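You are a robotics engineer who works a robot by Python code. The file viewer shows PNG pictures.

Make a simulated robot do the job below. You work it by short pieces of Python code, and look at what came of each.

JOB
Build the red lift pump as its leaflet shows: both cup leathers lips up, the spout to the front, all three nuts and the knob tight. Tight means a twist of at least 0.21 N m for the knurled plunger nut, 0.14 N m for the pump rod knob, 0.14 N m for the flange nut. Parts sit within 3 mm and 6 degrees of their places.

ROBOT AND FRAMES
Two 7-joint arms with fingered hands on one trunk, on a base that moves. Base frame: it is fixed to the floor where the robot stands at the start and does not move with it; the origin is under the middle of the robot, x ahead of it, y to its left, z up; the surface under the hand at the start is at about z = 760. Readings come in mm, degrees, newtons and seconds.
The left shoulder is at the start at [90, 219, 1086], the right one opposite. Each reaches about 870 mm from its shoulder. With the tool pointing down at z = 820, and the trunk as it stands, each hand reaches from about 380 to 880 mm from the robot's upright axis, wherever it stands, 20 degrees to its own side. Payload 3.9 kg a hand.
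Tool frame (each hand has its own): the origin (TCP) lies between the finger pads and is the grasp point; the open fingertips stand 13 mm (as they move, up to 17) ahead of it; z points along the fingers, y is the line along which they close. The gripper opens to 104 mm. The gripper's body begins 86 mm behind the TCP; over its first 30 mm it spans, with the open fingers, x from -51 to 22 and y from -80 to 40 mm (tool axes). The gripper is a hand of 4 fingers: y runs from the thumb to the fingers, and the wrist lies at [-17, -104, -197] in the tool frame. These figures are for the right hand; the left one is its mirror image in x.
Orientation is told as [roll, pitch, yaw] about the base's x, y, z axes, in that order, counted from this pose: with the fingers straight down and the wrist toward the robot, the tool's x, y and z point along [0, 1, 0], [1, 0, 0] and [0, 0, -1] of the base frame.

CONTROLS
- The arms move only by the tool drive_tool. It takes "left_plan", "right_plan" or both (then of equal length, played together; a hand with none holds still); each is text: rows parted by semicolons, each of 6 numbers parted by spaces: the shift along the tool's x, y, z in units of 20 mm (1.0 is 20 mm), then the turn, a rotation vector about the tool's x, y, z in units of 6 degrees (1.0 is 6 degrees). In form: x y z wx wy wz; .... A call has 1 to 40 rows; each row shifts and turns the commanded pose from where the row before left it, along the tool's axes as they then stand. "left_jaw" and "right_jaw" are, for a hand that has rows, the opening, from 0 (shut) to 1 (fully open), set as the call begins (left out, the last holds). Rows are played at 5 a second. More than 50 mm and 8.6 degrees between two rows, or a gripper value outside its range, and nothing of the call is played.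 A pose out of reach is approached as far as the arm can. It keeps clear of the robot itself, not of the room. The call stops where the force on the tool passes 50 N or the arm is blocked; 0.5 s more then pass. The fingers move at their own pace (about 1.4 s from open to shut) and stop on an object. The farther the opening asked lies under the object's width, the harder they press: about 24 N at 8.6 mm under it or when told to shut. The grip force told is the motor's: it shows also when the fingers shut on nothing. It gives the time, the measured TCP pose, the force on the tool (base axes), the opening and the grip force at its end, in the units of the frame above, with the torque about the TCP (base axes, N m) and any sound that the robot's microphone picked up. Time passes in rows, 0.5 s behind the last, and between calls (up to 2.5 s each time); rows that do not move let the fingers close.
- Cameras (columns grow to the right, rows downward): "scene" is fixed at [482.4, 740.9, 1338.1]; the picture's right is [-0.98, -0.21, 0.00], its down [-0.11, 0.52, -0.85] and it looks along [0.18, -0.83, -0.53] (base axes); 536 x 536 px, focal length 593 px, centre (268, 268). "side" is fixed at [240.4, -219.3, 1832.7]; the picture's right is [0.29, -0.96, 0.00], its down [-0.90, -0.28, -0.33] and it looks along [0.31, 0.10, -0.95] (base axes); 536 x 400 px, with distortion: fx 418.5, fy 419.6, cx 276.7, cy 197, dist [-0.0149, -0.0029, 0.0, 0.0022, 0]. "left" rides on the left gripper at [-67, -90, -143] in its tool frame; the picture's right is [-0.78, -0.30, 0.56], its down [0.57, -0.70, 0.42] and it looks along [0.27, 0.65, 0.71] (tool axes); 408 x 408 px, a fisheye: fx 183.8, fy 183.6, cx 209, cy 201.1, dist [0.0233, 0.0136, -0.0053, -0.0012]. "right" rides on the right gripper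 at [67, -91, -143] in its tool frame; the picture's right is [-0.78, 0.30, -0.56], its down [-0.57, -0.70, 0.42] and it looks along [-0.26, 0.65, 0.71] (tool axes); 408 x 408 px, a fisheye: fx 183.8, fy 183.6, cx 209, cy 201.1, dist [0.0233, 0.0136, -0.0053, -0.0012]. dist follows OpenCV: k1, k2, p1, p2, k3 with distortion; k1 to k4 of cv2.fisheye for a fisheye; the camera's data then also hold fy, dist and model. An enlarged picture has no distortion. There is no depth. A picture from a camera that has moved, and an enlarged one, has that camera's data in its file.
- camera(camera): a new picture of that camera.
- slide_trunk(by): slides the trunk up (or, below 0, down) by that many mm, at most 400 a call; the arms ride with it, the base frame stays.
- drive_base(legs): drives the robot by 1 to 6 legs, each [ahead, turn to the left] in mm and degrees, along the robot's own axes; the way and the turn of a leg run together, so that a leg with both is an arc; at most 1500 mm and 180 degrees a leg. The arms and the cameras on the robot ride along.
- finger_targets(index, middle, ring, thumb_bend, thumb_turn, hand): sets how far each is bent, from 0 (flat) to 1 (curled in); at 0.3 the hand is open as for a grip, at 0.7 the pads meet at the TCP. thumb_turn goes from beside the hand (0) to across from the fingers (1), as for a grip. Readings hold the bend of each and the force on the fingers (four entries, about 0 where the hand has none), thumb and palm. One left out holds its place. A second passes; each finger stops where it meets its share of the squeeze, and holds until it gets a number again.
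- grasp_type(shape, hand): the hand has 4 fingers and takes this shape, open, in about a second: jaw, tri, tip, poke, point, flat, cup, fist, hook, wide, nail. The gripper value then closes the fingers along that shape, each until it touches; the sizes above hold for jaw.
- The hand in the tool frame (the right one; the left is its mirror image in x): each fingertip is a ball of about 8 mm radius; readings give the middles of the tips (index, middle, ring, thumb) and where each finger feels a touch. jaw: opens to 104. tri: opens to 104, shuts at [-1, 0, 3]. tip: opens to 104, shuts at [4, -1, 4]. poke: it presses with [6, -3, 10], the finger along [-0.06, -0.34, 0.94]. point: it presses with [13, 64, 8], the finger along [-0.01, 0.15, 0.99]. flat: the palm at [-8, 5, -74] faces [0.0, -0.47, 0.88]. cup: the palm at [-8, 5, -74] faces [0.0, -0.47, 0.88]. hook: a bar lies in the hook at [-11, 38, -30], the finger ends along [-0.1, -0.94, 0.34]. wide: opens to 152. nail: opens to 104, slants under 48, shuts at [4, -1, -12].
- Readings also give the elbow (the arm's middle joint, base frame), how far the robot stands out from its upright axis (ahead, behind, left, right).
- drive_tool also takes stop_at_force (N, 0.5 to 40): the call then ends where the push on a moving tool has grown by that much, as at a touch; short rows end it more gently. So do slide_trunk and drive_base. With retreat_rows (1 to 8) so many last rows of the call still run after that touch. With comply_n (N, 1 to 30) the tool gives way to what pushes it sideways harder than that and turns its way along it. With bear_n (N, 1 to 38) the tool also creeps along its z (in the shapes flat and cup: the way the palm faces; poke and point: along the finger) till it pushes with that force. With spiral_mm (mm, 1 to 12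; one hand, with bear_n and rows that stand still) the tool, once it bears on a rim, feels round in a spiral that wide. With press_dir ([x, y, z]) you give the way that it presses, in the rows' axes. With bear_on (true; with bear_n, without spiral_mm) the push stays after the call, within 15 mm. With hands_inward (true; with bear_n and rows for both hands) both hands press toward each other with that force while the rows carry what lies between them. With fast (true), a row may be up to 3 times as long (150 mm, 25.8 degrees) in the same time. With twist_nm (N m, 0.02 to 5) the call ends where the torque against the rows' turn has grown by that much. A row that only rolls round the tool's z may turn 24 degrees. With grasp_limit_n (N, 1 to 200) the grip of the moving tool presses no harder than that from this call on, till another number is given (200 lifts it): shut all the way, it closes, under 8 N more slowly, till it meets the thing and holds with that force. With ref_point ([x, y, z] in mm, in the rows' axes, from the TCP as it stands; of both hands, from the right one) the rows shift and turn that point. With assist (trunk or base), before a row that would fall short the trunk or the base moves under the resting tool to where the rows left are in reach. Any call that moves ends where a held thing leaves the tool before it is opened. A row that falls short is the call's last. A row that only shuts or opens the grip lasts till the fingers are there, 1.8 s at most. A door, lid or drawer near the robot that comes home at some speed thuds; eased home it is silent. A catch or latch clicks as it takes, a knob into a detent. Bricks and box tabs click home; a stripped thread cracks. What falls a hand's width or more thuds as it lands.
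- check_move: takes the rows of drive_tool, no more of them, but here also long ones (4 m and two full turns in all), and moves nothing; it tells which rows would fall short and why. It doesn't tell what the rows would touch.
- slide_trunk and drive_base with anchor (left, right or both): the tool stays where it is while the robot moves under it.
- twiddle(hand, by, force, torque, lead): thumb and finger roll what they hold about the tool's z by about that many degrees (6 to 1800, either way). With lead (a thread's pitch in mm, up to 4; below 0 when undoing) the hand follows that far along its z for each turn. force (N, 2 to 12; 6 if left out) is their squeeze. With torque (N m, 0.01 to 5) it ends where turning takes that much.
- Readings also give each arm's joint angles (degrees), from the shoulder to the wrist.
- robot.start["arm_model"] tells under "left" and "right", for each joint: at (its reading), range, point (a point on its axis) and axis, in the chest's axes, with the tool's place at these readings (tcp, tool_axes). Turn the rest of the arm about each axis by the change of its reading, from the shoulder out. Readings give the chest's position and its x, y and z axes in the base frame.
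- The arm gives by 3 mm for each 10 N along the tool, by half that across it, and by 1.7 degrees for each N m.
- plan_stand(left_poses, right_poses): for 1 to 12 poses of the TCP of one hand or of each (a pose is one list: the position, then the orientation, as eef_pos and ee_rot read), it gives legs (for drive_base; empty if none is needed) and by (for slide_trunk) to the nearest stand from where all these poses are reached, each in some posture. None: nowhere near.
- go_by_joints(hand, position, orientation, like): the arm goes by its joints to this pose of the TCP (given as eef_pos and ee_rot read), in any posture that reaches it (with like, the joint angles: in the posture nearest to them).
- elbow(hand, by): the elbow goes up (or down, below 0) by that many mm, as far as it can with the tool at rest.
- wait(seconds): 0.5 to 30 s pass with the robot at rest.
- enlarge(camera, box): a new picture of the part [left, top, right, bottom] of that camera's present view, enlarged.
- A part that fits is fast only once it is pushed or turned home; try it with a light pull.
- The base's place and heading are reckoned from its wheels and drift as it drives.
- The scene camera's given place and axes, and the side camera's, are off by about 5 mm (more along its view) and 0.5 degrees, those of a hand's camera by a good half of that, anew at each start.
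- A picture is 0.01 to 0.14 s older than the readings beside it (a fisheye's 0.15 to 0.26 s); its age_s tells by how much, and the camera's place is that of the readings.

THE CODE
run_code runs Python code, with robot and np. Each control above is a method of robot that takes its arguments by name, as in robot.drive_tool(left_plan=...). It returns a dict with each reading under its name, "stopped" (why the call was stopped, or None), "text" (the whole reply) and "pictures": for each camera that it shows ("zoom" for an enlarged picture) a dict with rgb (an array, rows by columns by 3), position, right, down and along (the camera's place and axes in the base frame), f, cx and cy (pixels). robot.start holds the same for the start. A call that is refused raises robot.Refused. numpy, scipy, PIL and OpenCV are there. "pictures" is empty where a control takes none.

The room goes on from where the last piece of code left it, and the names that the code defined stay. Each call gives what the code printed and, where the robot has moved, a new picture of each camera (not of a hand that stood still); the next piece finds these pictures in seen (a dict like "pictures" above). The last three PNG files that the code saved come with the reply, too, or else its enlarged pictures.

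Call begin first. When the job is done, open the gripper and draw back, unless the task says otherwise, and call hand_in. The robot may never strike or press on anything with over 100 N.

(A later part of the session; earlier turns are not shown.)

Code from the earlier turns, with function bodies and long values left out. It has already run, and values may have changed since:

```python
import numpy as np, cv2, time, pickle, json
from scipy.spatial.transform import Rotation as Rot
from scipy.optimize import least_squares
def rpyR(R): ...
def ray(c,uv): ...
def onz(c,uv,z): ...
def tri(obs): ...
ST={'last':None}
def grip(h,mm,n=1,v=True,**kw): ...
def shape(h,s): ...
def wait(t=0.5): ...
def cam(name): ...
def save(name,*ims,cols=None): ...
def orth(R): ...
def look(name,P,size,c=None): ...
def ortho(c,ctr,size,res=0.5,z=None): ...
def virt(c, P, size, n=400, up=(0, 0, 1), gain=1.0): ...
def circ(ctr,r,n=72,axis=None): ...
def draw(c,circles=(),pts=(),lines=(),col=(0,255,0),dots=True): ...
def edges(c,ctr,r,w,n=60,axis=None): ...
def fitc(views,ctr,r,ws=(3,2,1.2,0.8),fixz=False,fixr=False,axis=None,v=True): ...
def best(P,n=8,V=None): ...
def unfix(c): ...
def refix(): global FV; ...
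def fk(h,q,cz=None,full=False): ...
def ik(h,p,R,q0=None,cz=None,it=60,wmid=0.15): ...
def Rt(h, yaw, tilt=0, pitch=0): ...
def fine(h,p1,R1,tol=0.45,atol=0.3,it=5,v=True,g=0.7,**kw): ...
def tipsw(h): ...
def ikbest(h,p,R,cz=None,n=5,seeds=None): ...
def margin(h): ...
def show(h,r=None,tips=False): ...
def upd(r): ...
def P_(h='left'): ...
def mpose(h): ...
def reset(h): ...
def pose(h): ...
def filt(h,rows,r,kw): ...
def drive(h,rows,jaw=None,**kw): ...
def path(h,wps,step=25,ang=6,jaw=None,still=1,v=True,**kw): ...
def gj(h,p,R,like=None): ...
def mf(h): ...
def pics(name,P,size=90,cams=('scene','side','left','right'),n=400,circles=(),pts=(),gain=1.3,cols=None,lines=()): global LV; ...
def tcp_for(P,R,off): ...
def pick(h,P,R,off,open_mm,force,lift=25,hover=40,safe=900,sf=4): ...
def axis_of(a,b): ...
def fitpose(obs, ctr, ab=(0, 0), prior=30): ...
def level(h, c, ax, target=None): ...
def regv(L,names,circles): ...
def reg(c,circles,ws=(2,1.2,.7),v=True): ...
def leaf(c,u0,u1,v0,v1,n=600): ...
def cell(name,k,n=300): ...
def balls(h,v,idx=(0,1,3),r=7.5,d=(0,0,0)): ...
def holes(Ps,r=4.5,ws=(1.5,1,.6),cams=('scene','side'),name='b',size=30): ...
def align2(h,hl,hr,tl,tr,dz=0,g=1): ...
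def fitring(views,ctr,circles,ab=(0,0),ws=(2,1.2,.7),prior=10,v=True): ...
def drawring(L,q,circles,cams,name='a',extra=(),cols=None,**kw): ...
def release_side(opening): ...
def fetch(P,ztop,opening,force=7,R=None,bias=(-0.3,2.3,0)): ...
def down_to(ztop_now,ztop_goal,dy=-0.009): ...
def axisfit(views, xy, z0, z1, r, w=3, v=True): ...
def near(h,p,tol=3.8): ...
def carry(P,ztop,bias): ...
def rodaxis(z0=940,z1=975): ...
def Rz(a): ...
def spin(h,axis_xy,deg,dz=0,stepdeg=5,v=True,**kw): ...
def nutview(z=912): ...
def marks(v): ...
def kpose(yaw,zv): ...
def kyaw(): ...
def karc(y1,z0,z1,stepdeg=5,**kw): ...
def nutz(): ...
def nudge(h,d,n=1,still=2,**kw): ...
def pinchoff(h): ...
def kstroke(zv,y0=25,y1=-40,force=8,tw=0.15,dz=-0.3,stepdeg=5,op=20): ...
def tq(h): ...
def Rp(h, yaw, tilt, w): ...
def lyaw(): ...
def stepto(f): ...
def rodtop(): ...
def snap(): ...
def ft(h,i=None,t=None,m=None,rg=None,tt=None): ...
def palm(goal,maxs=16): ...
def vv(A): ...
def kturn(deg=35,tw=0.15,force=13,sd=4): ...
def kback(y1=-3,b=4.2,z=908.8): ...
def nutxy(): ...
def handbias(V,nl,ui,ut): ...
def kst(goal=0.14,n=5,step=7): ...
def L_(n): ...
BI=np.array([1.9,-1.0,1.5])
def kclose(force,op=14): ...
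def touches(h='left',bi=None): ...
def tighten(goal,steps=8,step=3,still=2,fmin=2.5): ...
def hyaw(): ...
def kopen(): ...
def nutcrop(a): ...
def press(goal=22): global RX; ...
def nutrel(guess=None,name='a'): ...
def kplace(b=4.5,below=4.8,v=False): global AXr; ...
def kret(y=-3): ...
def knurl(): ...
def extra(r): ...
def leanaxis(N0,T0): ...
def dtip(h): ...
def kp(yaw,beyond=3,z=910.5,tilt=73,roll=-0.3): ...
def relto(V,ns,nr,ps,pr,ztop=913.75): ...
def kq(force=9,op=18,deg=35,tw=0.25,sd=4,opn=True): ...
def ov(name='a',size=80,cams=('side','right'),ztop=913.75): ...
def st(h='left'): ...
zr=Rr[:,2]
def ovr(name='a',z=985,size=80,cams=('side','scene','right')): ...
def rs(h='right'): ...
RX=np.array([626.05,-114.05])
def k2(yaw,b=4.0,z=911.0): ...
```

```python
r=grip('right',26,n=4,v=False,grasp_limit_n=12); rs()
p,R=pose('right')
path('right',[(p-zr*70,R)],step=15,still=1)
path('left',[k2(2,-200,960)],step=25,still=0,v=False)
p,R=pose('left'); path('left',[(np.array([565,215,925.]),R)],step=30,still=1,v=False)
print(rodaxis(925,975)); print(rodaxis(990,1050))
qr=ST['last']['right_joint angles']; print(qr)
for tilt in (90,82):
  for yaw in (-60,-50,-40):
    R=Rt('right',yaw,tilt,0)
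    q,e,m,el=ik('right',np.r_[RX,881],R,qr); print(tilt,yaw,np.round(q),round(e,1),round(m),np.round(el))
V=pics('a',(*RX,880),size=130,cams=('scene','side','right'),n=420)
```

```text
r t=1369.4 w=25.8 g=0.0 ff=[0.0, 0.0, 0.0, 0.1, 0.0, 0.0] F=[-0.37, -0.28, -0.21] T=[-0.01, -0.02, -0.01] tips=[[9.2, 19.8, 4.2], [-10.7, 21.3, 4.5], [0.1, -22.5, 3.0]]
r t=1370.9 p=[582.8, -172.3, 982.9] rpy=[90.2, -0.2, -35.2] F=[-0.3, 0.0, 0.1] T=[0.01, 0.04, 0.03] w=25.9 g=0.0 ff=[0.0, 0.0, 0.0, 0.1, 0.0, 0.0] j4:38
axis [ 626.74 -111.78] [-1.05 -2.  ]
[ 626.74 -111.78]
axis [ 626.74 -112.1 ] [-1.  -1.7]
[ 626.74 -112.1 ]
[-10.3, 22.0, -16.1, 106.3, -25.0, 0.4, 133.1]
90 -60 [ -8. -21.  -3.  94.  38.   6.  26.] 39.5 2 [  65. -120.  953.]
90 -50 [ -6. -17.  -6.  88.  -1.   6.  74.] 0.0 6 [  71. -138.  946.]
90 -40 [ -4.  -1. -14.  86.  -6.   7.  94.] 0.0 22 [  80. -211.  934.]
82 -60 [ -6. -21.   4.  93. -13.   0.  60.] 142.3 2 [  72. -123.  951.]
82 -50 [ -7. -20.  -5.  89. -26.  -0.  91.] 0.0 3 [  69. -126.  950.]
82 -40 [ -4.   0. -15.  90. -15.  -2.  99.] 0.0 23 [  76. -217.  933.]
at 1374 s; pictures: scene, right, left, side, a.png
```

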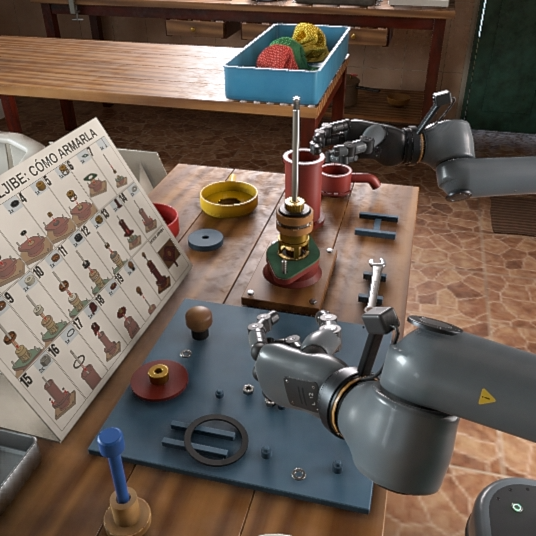

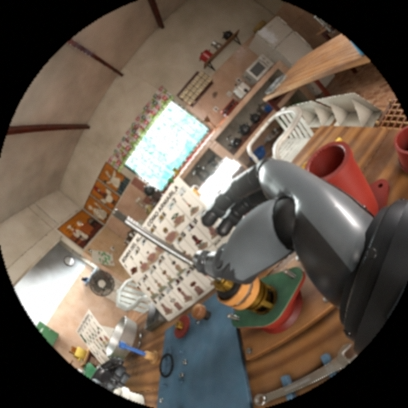

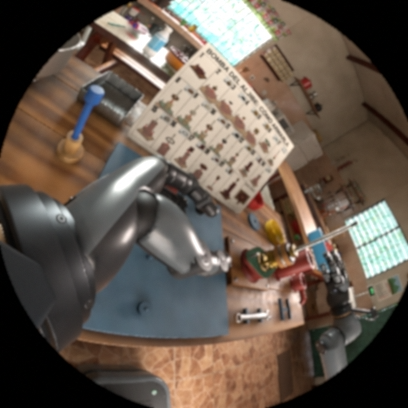

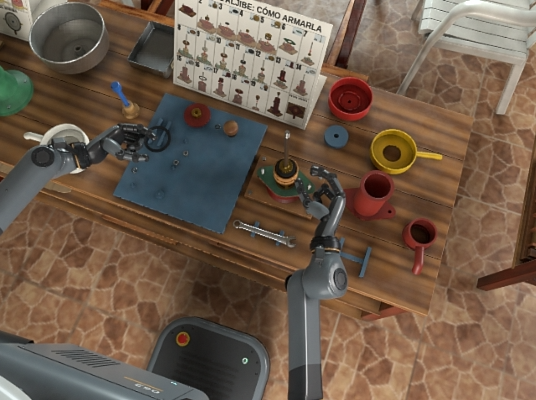

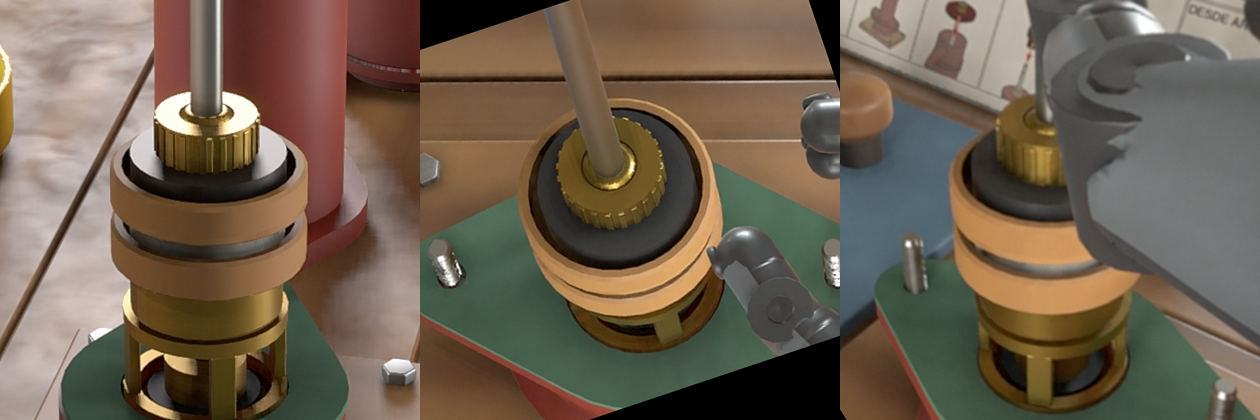

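```python
RX=np.array([626.75,-111.75])
Rc=Rt('right',-40,80,0); zc=Rc[:,2].copy(); zc[2]=0; zc/=np.linalg.norm(zc)
r=grip('right',76,n=3,v=False,grasp_limit_n=12); print(r['right_fingertips'])
offc=np.array([0,-0.3,2.5])
pc=tcp_for(np.r_[RX,882.5]-BI,Rc,offc)
path('right',[(pc-zc*75+[0,0,40],Rc),(pc-zc*45+[0,0,8],Rc),(pc-zc*20+[0,0,2],Rc),(pc,Rc)],step=12,ang=3,still=2,stop_at_force=4)
rs(); print(ST['last']['right_joint angles'])
ovr(z=882,size=120); print(tipsw('right')+BI)
```

```text
[[10.9, 44.5, 4.4], [-11.6, 45.7, 3.2], [-29.7, -6.4, -54.2], [-0.5, -47.1, 3.4]]
r t=1382.3 p=[621.9, -113.7, 882.1] rpy=[80.1, 0.0, -40.0] F=[0.6, -0.3, 0.3] T=[-0.02, 0.0, 0.0] w=76.8 g=0.0 ff=[0.0, 0.1, 0.1, 0.0, 0.1, 0.0] j2:25
r t=1382.3 w=76.8 g=0.0 ff=[0.0, 0.1, 0.1, 0.0, 0.1, 0.0] F=[-0.15, 0.13, -0.19] T=[-0.02, 0.0, 0.0] tips=[[10.9, 44.5, 4.4], [-11.6, 45.7, 3.2], [-0.5, -47.1, 3.4]]
[-4.6, 2.0, -15.0, 88.2, -33.4, -1.7, 118.4]
[[ 662.77 -138.06  893.21]
 [ 660.43 -142.71  871.25]
 [ 582.17 -154.93  863.34]
 [ 590.7   -81.44  882.15]]
at 1382 s; pictures: scene, right, side, a.png
```

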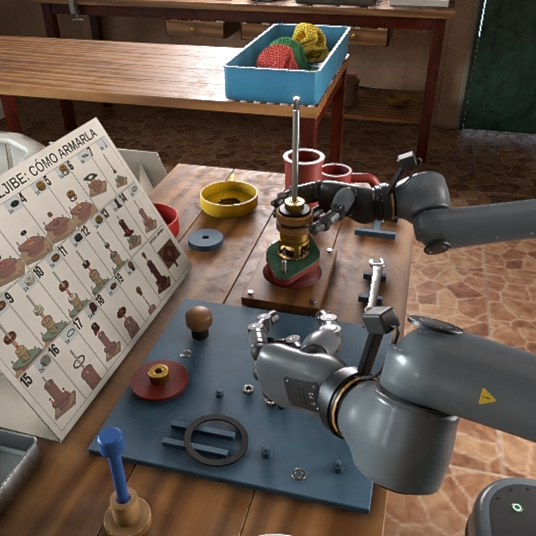

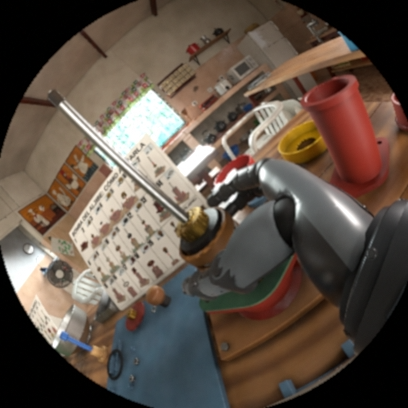

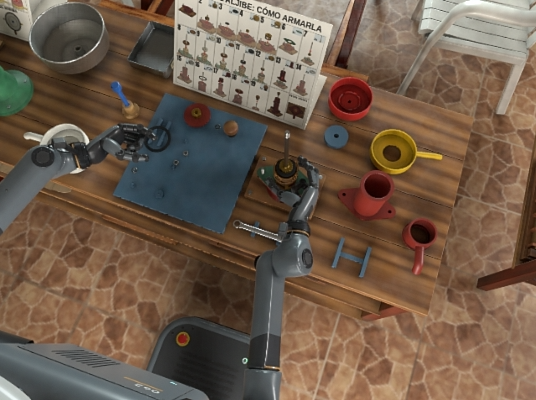

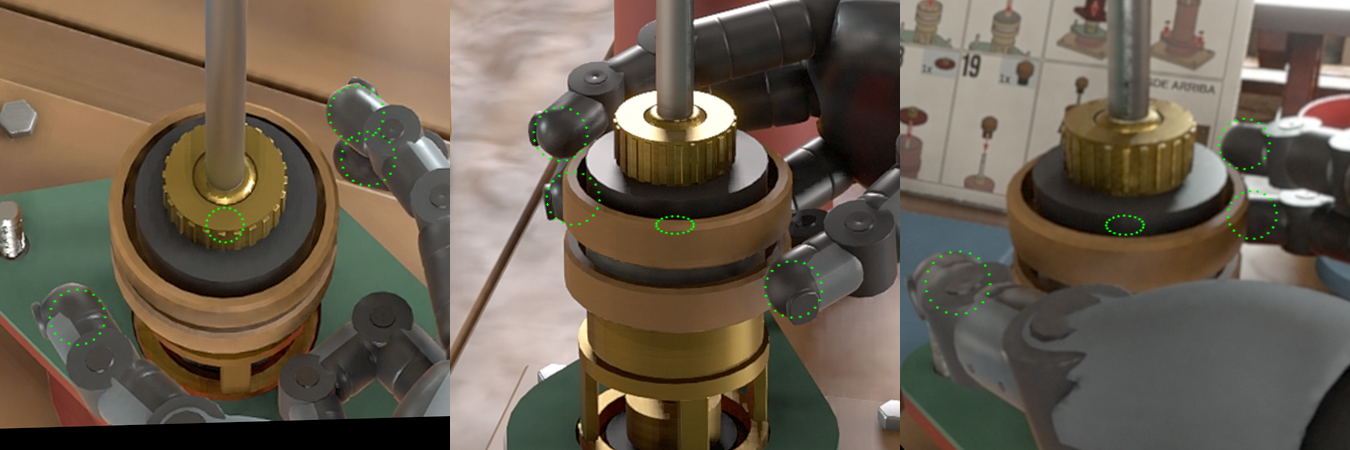

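```python
r=grip('right',45,n=5,v=False,grasp_limit_n=16); rs()
wait(1.5); rs(); touches('right')
print(rodaxis(925,975)); print(rodaxis(990,1050))
ovr(z=882,size=120)
```

```text
r t=1384.4 w=46.1 g=7.2 ff=[5.3, 4.4, 0.0, 0.0, 7.7, 0.1] F=[1.34, -1.47, 0.74] T=[-0.1, -0.1, 0.0] tips=[[10.5, 30.8, 3.9], [-10.4, 31.5, 3.4], [-1.4, -32.2, 3.0]]
r t=1386.2 w=47.6 g=5.4 ff=[2.3, 1.4, 0.0, 0.1, 4.9, 0.0] F=[2.75, -2.08, 1.04] T=[-0.13, 0.02, 0.06] tips=[[9.8, 31.9, 4.0], [-10.4, 31.5, 3.4], [-1.9, -32.4, 2.4]]
  finger 0 touch r 29.7 z 892.6 | tip r 32.6 z 892.5
  finger 1 touch r 27.1 z 872.0 | tip r 32.3 z 872.7
  finger 3 touch r 29.0 z 881.6 | tip r 31.7 z 880.9
axis [ 625.22 -109.84] [ 1.2  -2.25]
[ 625.22 -109.84]
axis [ 625.39 -109.95] [ 1.05 -2.1 ]
[ 625.39 -109.95]
at 1388 s; pictures: scene, right, side, a.png
```

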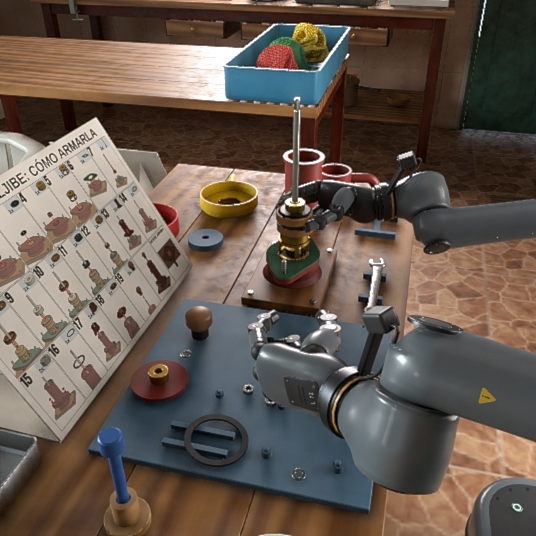

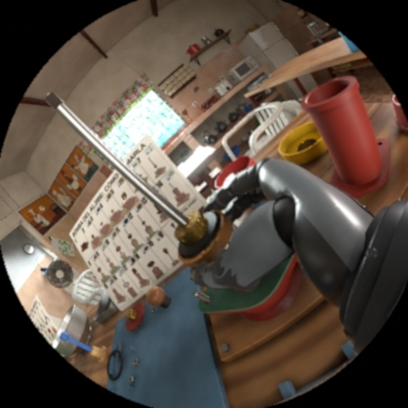

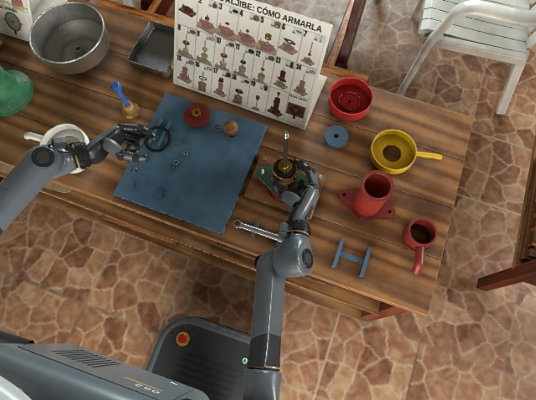

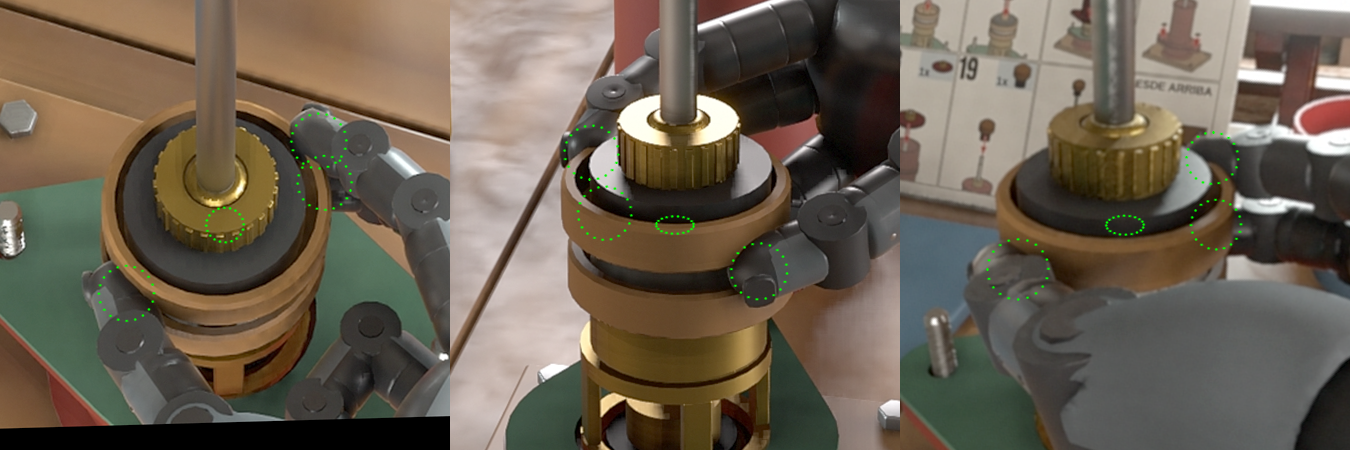

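```python
yc=Rc[:,1]
nudge('right',yc*2.0,n=1,still=1)
for w in (41,37):
    r=grip('right',w,n=6,v=False,grasp_limit_n=20); rs(); print(r['right_touch'])
print(rodaxis(925,975)); print(rodaxis(990,1050))
ovr(z=882,size=120)
```

```text
r t=1390.8 w=43.4 g=8.5 ff=[4.5, 4.5, 0.0, 0.0, 17.0, 0.0] F=[2.03, -1.68, 2.05] T=[-0.05, -0.12, -0.02] tips=[[9.8, 30.0, 5.2], [-11.4, 29.2, 4.8], [-2.4, -32.0, 3.2]]
[[8.9, 27.9, 3.3], [-10.1, 25.6, 4.8], None, [-3.3, -30.7, 2.3]]
r t=1392.9 w=43.3 g=18.5 ff=[0.0, 0.0, 0.0, 0.0, 0.0, 0.0] F=[3.09, -0.98, 1.8] T=[-0.09, -0.71, -0.06] tips=[[8.8, 30.6, 3.8], [-11.4, 29.2, 4.8], [-2.0, -30.6, 1.9]]
Traceback (most recent call last):
  File "code233", line 4, in <module>
    r=grip('right',w,n=6,v=False,grasp_limit_n=20); rs(); print(r['right_touch'])
                                                                ~^^^^^^^^^^^^^^^
KeyError: 'right_touch'
at 1393 s; pictures: scene, right, side
```

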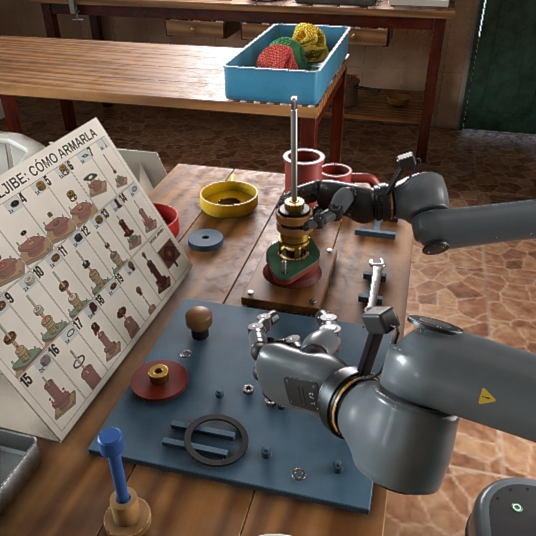

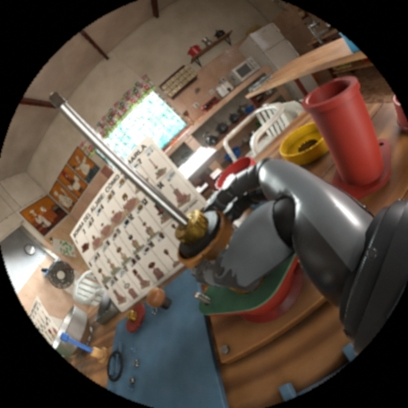

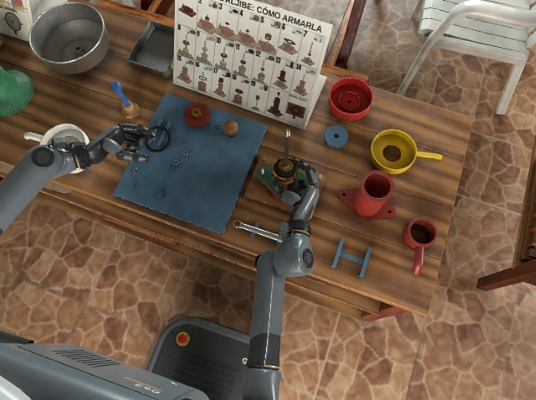

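```python
r=grip('right',46,n=4,v=False,grasp_limit_n=10); rs(); print(r.get('right_touch'),r['stopped'],extra(r))
for i in range(3):
    r=wait(0.5); print(r['right_finger forces'],r['right_contact_force'],r['right_torque'],r['right_finger_force'],r['right_gripper_width'])
print(rodaxis(925,975)); print(rodaxis(990,1050))
ovr(z=882,size=120)
```

```text
r t=1399.1 w=43.7 g=5.4 ff=[0.1, 0.1, 0.0, 0.0, 7.2, 0.1] F=[0.2, -1.15, 0.97] T=[-0.06, 0.08, 0.12] tips=[[10.4, 29.9, 3.8], [-11.2, 30.6, 2.6], [-1.1, -28.9, 2.0]]
[None, None, None, [-3.4, -28.5, 4.1]] None []
[0.0, 0.0, 0.1, 0.0, 0.0, 0.0] [0.1, -1.6, 0.5] [-0.01, -0.01, -0.02] 0.0 43.2
[0.0, 0.0, 0.0, 0.1, 0.0, 0.1] [0.5, 0.2, -0.6] [0.01, 0.02, 0.02] 0.0 44.7
[0.0, 0.0, 0.0, 0.0, 0.0, 0.0] [-0.3, -0.6, 0.5] [-0.01, 0.0, -0.01] 0.1 44.7
axis [ 626.53 -114.1 ] [0.6 2.2]
[ 626.53 -114.1 ]
axis [ 624.55 -110.08] [ 1.9 -2.2]
[ 624.55 -110.08]
at 1401 s; pictures: scene, side, a.png
```

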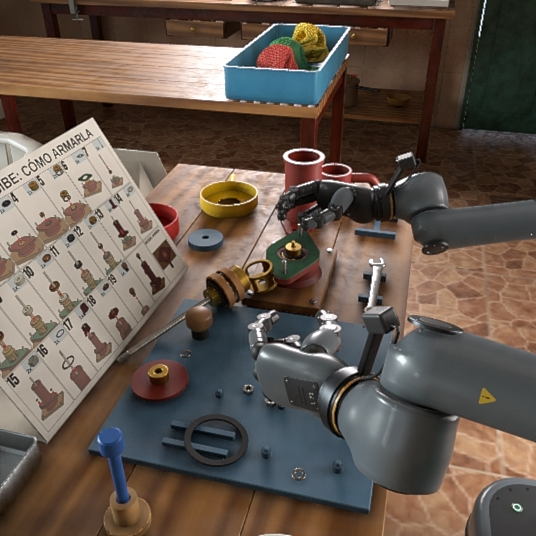

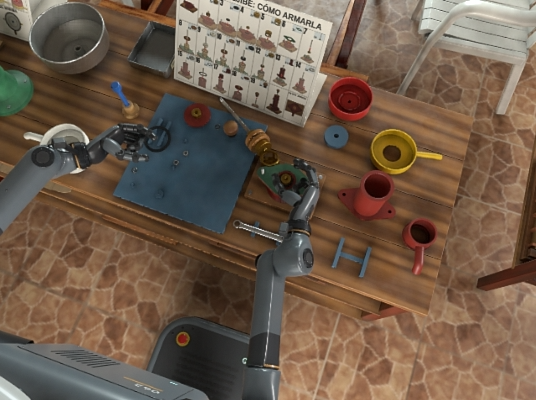

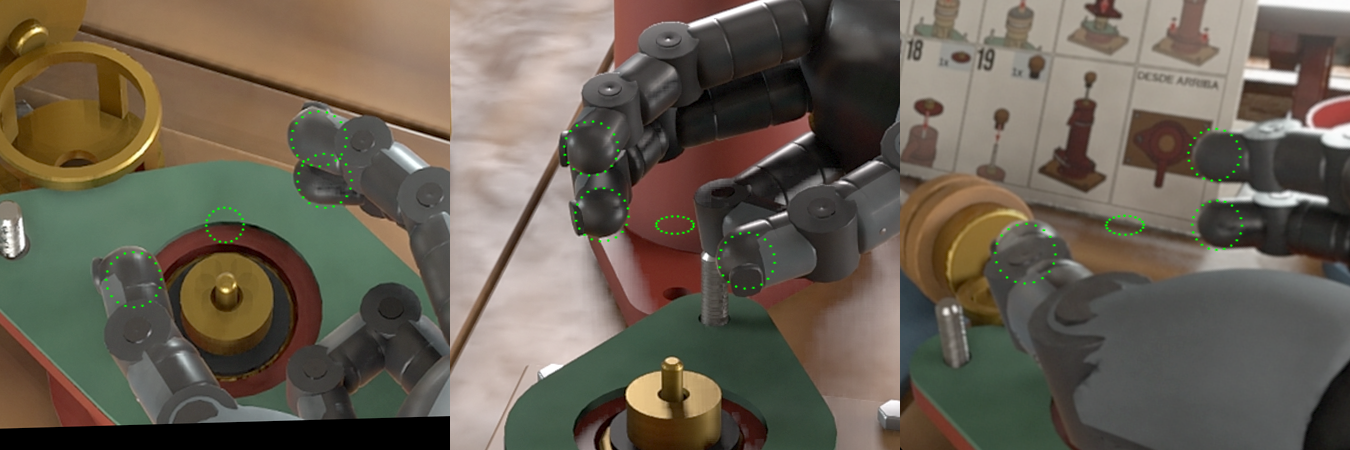

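```python
reset('right'); p,R=pose('right')
path('right',[(p+[0,0,40],R),(p+[-70,-110,110],R)],step=20,still=1)
wait(2)
a=robot.enlarge(camera='scene',box=[90,200,350,440])['pictures']['zoom']['rgb']
b=robot.enlarge(camera='side',box=[170,70,330,210])['pictures']['zoom']['rgb']
save('a',a); save('b',b)
```

```text
r t=1403.5 p=[555.1, -222.8, 992.6] rpy=[80.1, -0.4, -40.0] F=[0.7, 1.1, -0.2] T=[0.02, 0.0, -0.01] w=44.7 g=0.0 ff=[0.0, 0.1, 0.0, 0.0, 0.0, 0.1] j4:26
at 1406 s; pictures: scene, right, side, a.png, b.png
```

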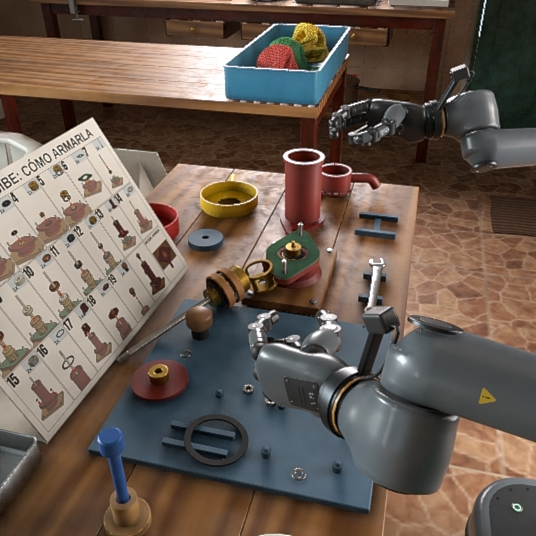

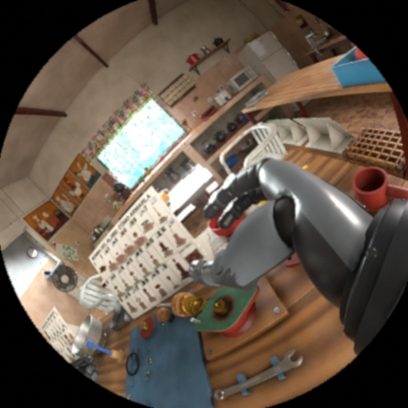

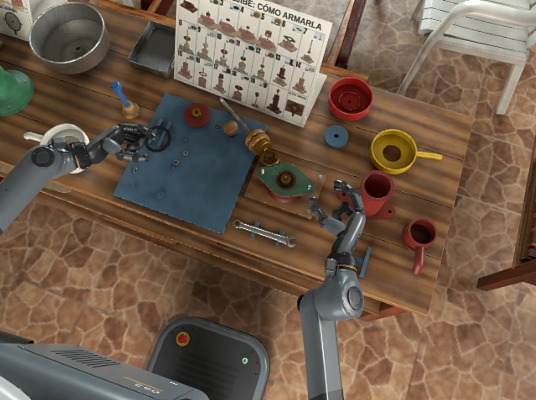

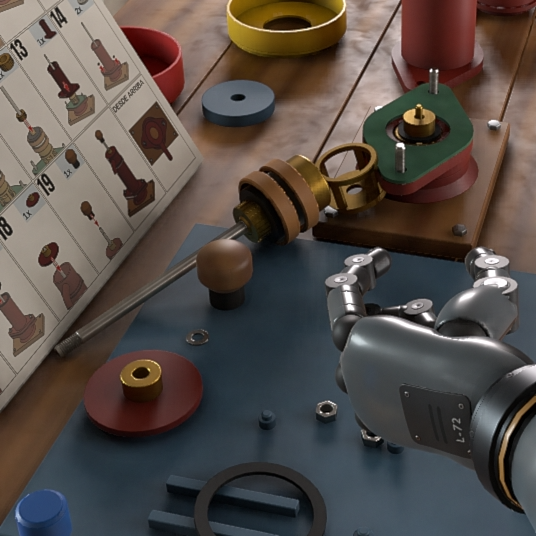

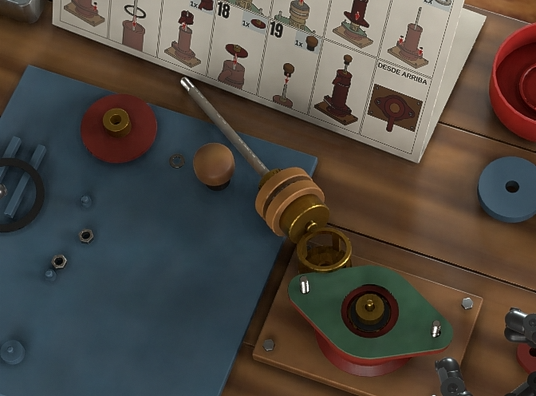

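```python
s=cam('scene'); d=cam('side')
print('leaflet corners', onz(s,(46,440),765.5), onz(s,(188,268),765.5), onz(d,(303,127),765.5), onz(d,(175,82),765.5))
V=pics('a',(668,-45,812),size=130,cams=('scene','side'),n=650)
```

```text
leaflet corners [858.68 303.41 765.5 ] [ 815.83 -113.93  765.5 ] [ 815.88 -121.06  765.5 ] [848.88 286.12 765.5 ]
at 1406 s; pictures: a.png
```

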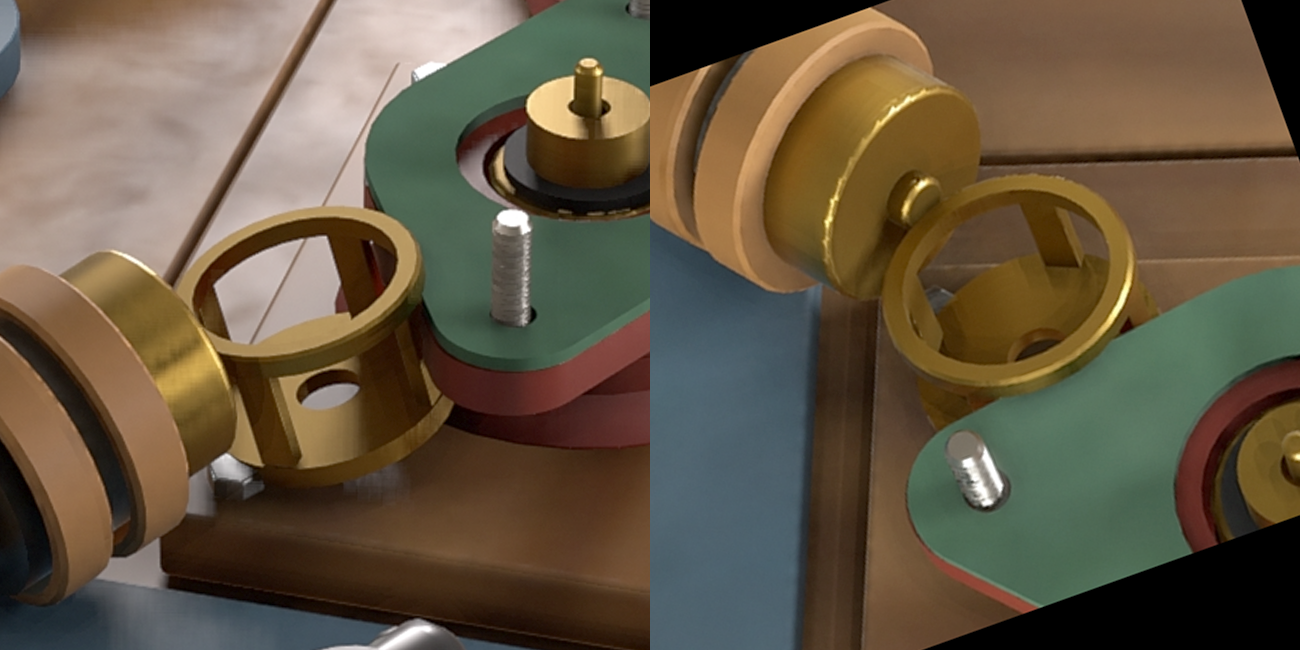

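```python
Pp,e=tri([(V['vside'],(1300*0+918-650,203)),(V['vscene'],(222,345))]); print('pin (rough)',Pp,e)
# cage open ring
obs=[(V['vscene'],uv,26,0) for uv in [(178,298),(230,237),(330,207),(410,235),(422,265),(380,318),(270,352),(200,335)]]+[(V['vside'],(u-650,v),26,0) for u,v in [(884,290),(930,205),(1030,176),(1110,212),(1133,270),(1085,350),(1000,382),(915,355)]]
qc=fitpose(obs,(675,-45,820),(10,10),prior=60); print(axis_of(*qc[3:]))
drawring(V,qc,[(26,0),(22,0),(26,-36),(26,-32),(6,-32)],('scene','side'),name='a')
W=pics('b',(750,50,800),size=300,cams=('scene','side'),n=700)
```

```text
pin (rough) [690.22 -33.74 813.48] [4.2, 4.2]
pose [675.2  -52.11 817.63  13.88   2.51] rms 0.86
[0.24 0.04 0.97]
at 1406 s; pictures: a.png, b.png
```

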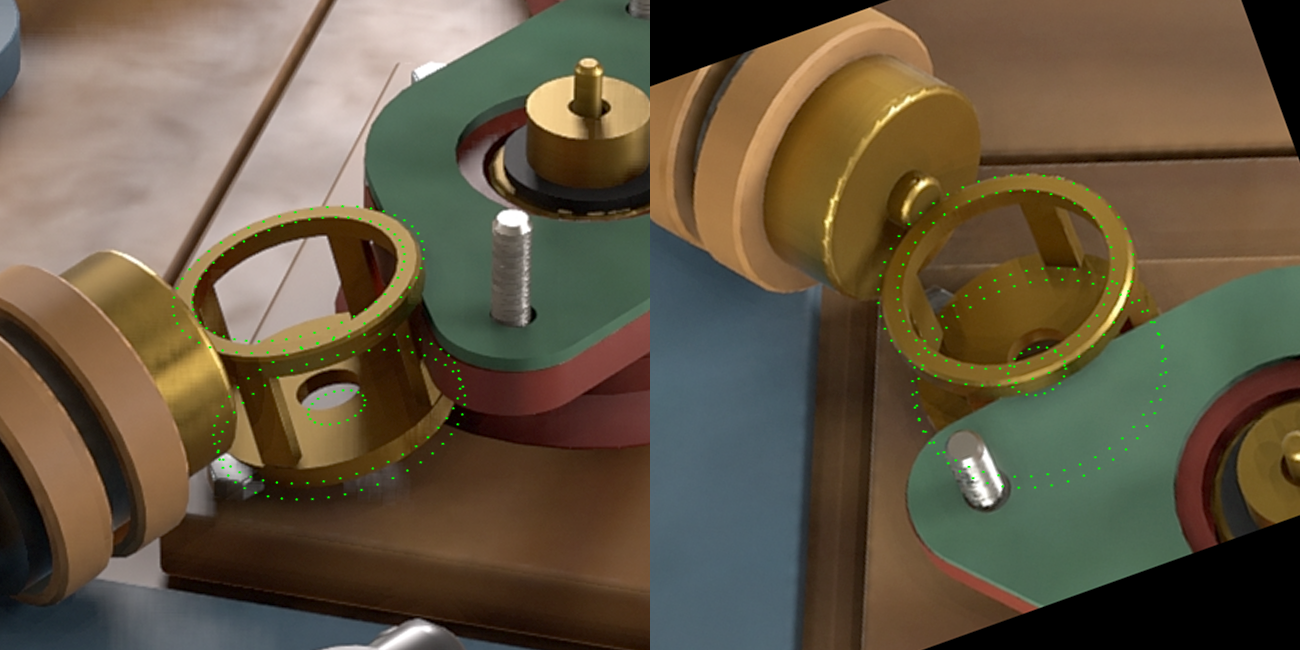

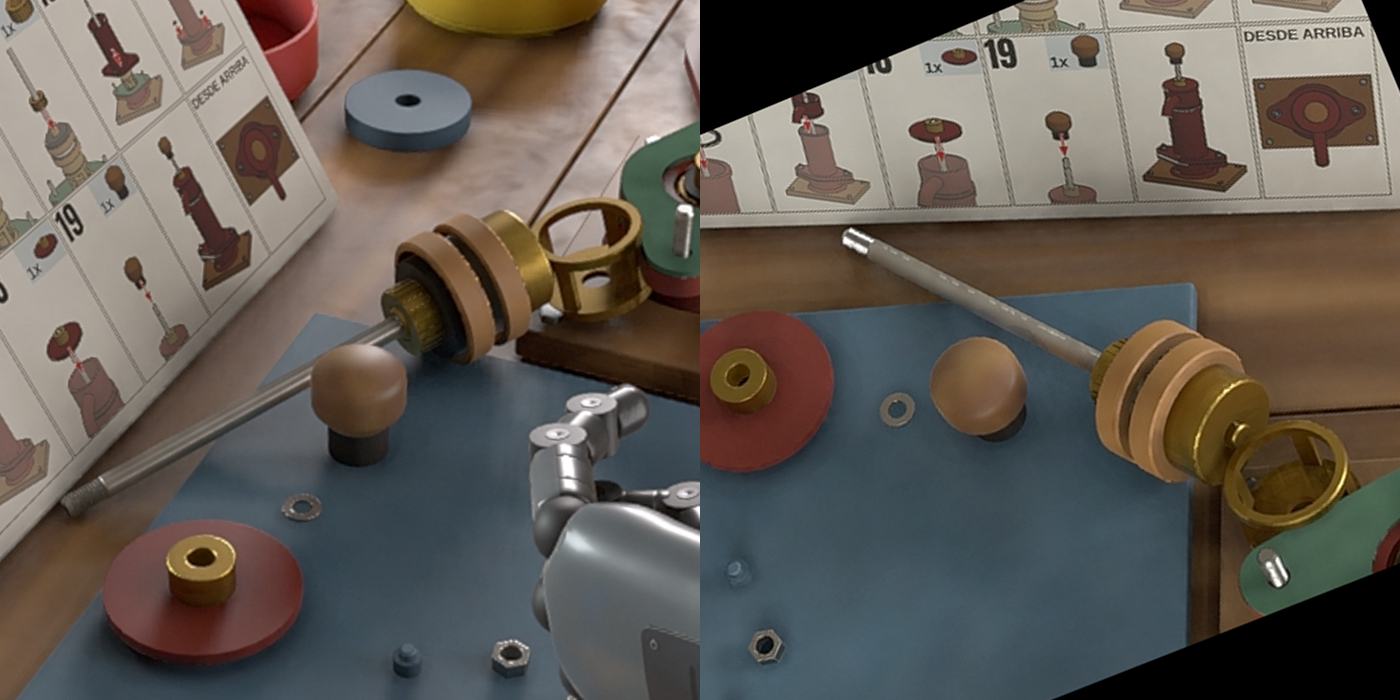

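```python
Tp,e=tri([(W['vside'],(144,236)),(W['vscene'],(66,505))]); print('tip',Tp,e)
def stackfit(views,F0,T0,L=235.):
    # silhouettes of the rod + rings
    q=np.r_[F0,T0]
    return q
F0,e=tri([(V['vside'],(905-650,192)),(V['vscene'],(175,352))]); print('foot rough',F0,e)
obs=[(V['vside'],(u-650,v)) for u,v in [(828,245),(845,175),(890,112),(940,84),(975,115),(978,160),(868,298),(838,285)]]
a=(Tp-F0)/np.linalg.norm(Tp-F0)
def res(F):
    a=(Tp-F)/np.linalg.norm(Tp-F); out=[(np.linalg.norm(Tp-F)-235)*0.5]
    for c,uv in obs:
        d=ray(c,uv); X=c['position']+d*((F-c['position'])@a)/(d@a); out.append(np.linalg.norm(X-F)-23.5)
    for uv in [(107,252),(165,283),(215,345),(235,415)]:
        c=V['vscene']; d=ray(c,uv); X=c['position']+d*((F-c['position'])@a)/(d@a); out.append(np.linalg.norm(X-F)-23.5)
    return out
s=least_squares(res,F0,loss='soft_l1'); FT=s.x; ax=(Tp-FT)/np.linalg.norm(Tp-FT); print(FT,ax,np.round(s.fun,1),np.linalg.norm(Tp-FT))
SC=[(24,0),(24,18),(30,19),(30,31),(30,37),(30,50),(24,53.5),(16,65.7),(5,120),(5,215),(4,235),(4.5,-5)]
def drawstack(FT,ax,name='a',cams=('scene','side'),size=150,h0=45,extra=None,n=650):
    ims=[]
    for c in cams:
        P=FT+ax*h0; v=virt(look(c,P,size*1.2),P,size,n,gain=1.4)
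        ims.append(draw(v,[(FT+ax*h,r,ax) for r,h in SC]+(extra(v) if extra else [])))
    save(name,*ims)
drawstack(FT,ax)
```

```text
tip [834.31 155.51 770.92] [0.24, 0.24]
foot rough [696.67 -30.58 811.39] [1.55, 1.55]
[698.63 -30.21 810.34] [ 0.58  0.8  -0.17] [-0.8 -0.4 -0.   0.1  0.7 -0.5 -0.1  0.  -0.1 -0.6 -0.5  1.  -0.2] 233.34882988723243
at 1406 s; pictures: a.png
```

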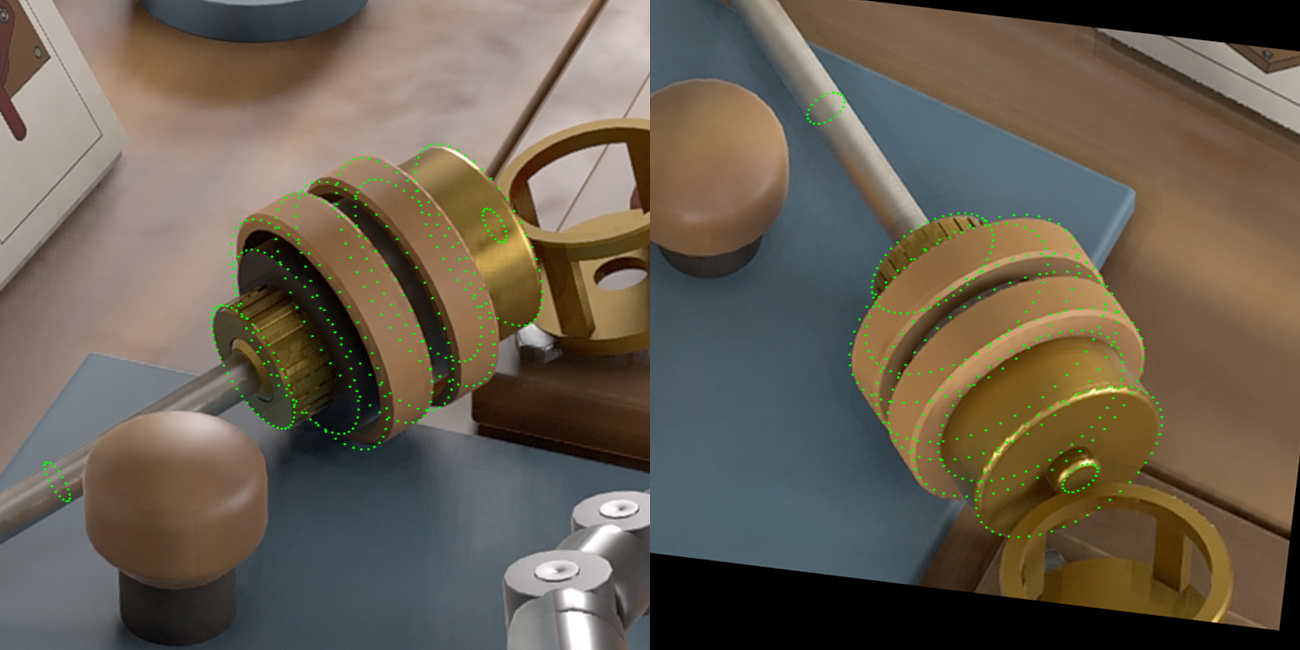

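```python
def frame(ax):
    e1=ax/np.linalg.norm(ax); e2=np.cross(e1,[0,0,1.]); e2/=np.linalg.norm(e2); e3=np.cross(e2,e1); return e1,e2,e3
PIN={'left':(np.array([-8.8,19.5,4.2]),np.array([1.2,-20.5,2.8])),'right':(np.array([8.7,29.7,4.1]),np.array([-1.2,-28.5,3.0]))}
def lp(h,hh,rot,lean,beyond=1.5,back=0):
    # pinch on the lying stack: hh along axis, rot about the axis, lean toward the tip (+)
    e1,e2,e3=frame(ax); a,b=PIN[h]; d=(a-b)/np.linalg.norm(a-b); z=np.array([0,0,1.]); z-=d*(z@d); z/=np.linalg.norm(z)
    up=e3*np.cos(np.radians(lean))+e1*np.sin(np.radians(lean))
    Rw=np.array([np.cross(e2,-up),e2,-up]).T; Rl_=np.array([np.cross(d,z),d,z]).T
    Q=Rot.from_rotvec(e1*np.radians(rot)).as_matrix(); R=Q@Rw@Rl_.T
    P=FT+e1*hh+Q@(-e3*beyond+up*back)
    return tcp_for(P-BI,R,(a+b)/2),R
print(frame(ax))
for cz in (1223,1150,1080):
    for h,hh,lean,rots in (('left',62.3,18,(20,-5)),('right',7,-22,(-15,15))):
        for rot in rots:
            o=ikbest(h,*lp(h,hh,rot,lean),cz=cz)
            print(cz,h,rot,rpyR(lp(h,hh,rot,lean)[1]).round(0),[(round(m),np.round(q).astype(int).tolist(),np.round(el).astype(int).tolist()) for m,q,el in o[:2]])
```

```text
(array([ 0.58,  0.8 , -0.17]), array([ 0.81, -0.59,  0.  ]), array([0.1 , 0.14, 0.99]))
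1223 left 20 [-23.  24. -25.] []
1223 left -5 [-29.   0. -22.] []
1223 right -15 [ 14. -14. -44.] [(33, [84, 11, -110, 48, -131, 62, -52], [372, -174, 1183]), (25, [41, 2, -50, 52, -21, -71, 109], [276, -184, 1014])]
1223 right 15 [  9.  16. -49.] [(31, [56, 8, -55, 48, 29, -74, 102], [331, -198, 1075]), (29, [54, 6, -50, 47, 23, -75, 100], [325, -190, 1068])]
1150 left 20 [-23.  24. -25.] []
1150 left -5 [-29.   0. -22.] [(42, [57, 19, -40, 47, 74, -48, 5], [343, 251, 1023]), (40, [56, 17, -35, 47, 70, -50, 4], [340, 245, 1017])]
1150 right -15 [ 14. -14. -44.] [(35, [91, 19, -106, 60, -129, 68, -54], [381, -202, 1161]), (28, [42, 5, -48, 65, -17, -81, 102], [287, -202, 948])]
1150 right 15 [  9.  16. -49.] [(41, [80, 23, -83, 43, -110, 68, -85], [377, -232, 1122]), (31, [60, 15, -56, 61, 34, -84, 104], [345, -228, 1025])]
1080 left 20 [-23.  24. -25.] []
1080 left -5 [-29.   0. -22.] [(48, [58, 25, -40, 59, 73, -54, 14], [346, 278, 968]), (45, [56, 22, -34, 59, 68, -57, 13], [343, 268, 958])]
1080 right -15 [ 14. -14. -44.] [(38, [96, 26, -102, 68, -126, 72, -58], [379, -224, 1131]), (26, [46, 7, -45, 73, -13, -89, 97], [302, -208, 893])]
1080 right 15 [  9.  16. -49.] [(41, [85, 28, -82, 49, -107, 74, -85], [379, -247, 1088]), (25, [67, 22, -59, 69, 44, -90, 107], [361, -248, 995])]
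at 1406 s; pictures: none, as the robot has not moved
```

```python
p,R=pose('left'); path('left',[(p+[0,0,130],R)],step=30,still=0,v=False)
p,R=pose('right'); path('right',[(p+[0,0,100],R)],step=30,still=0,v=False)
upd(robot.slide_trunk(by=-95)); reset('left'); reset('right'); print(ST['last']['chest position'])
grip('left',44,n=2,v=False,grasp_limit_n=10)
gj('left',*lp('left',62.3,-3,18,back=90),like=[56,19,-36,52,70,-50,6])
path('left',[lp('left',64.5,-3,18,back=30)],step=15,still=2)
def tb(h): return lambda v: balls(h,v,(0,3),r=7.3,d=BI)
drawstack(FT,ax,extra=tb('left'),cams=('scene','side','left'),n=520,h0=55)
```

```text
[0.5, -0.2, 1128.8]
l t=1412.9 p=[755.6, 61.4, 876.2] rpy=[-28.0, 2.2, -22.5] F=[0.5, 0.7, 0.2] T=[-0.01, 0.02, 0.0] w=43.7 g=0.0 ff=[0.0, 0.0, 0.0, 0.1, 0.0, 0.0] j4:46
   q [65.3, 25.3, -38.4, 48.3, 79.0, -59.6, 7.1] elbow [360.9, 270.2, 1052.4]
l t=1414.4 p=[743.5, 38.7, 824.3] rpy=[-27.9, 1.8, -22.4] F=[0.1, 1.0, 0.3] T=[0.0, 0.01, -0.01] w=43.7 g=0.1 ff=[0.0, 0.1, 0.0, 0.0, 0.1, 0.0] j2:45
at 1414 s; pictures: scene, right, left, side, a.png
```

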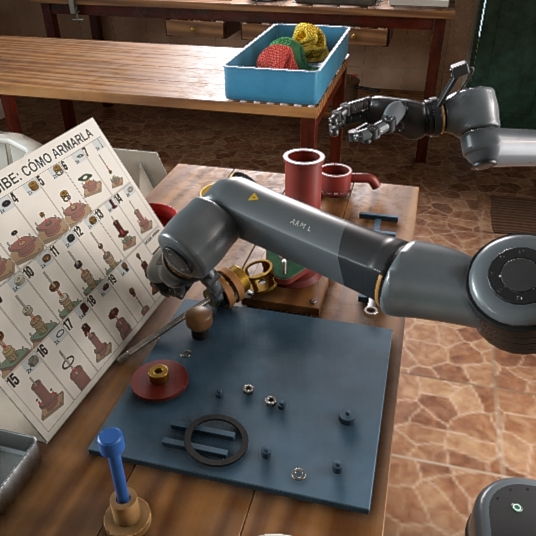

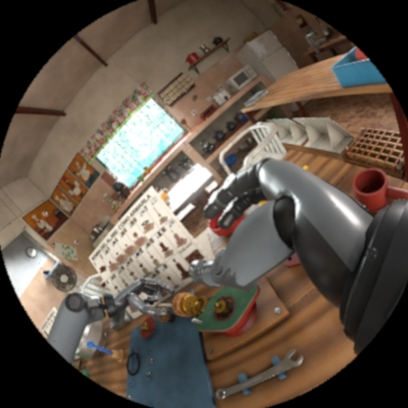

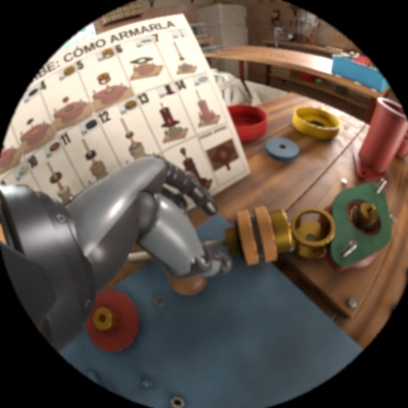

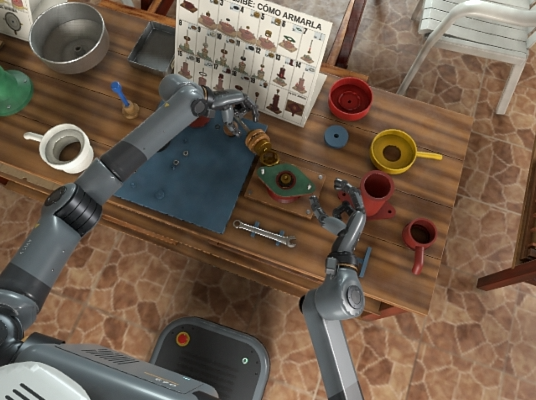

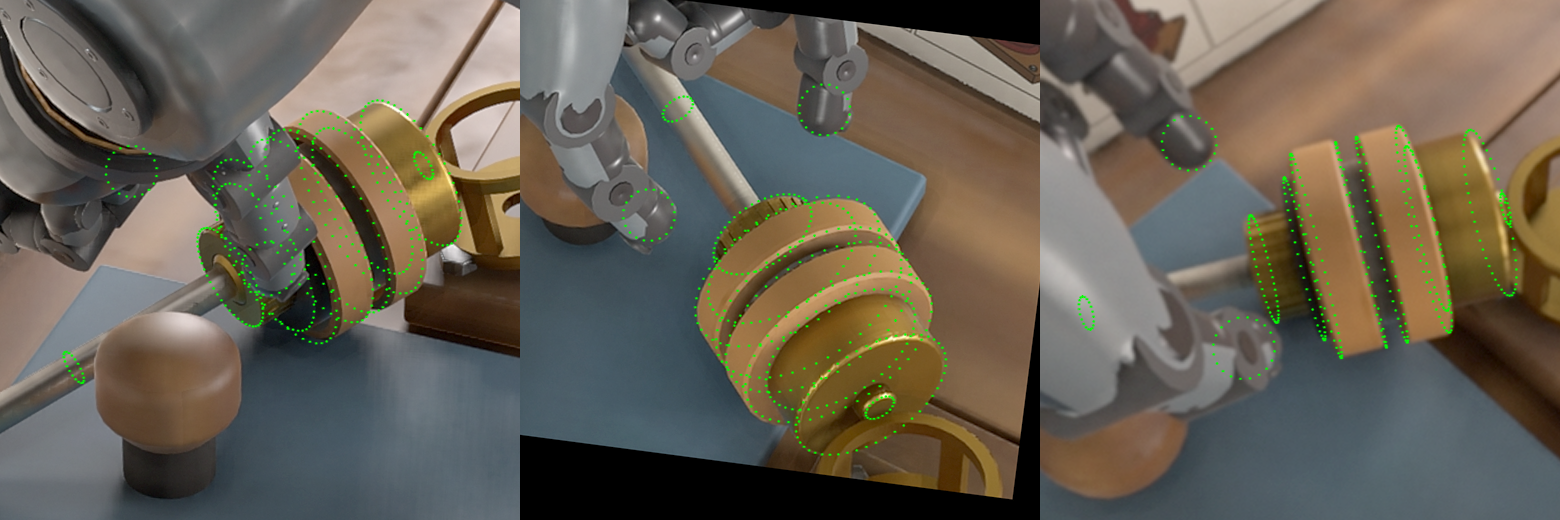

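```python
r=path('left',[lp('left',63.5,-3,18,back=10),lp('left',62.8,-3,18,back=0)],step=6,still=2,stop_at_force=2.5)
def srel(h):
    e1,e2,e3=frame(ax); T=tipsw(h)[[0,3]]+BI-FT; return np.round(T@np.array([e1,e2,e3]).T,1).tolist()
print(srel('left'))
drawstack(FT,ax,extra=tb('left'),cams=('scene','side','left'),n=520,h0=55,size=110)
```

```text
l t=1416.2 p=[735.5, 24.2, 799.5] rpy=[-28.3, 1.5, -22.4] F=[-0.5, 1.0, -0.2] T=[0.02, -0.02, -0.03] w=43.7 g=0.1 ff=[0.0, 0.0, 0.0, 0.0, 0.0, 0.0] j2:43
[[64.2, 29.9, 1.1], [59.0, -29.9, -2.0]]
at 1416 s; pictures: scene, left, side, a.png
```

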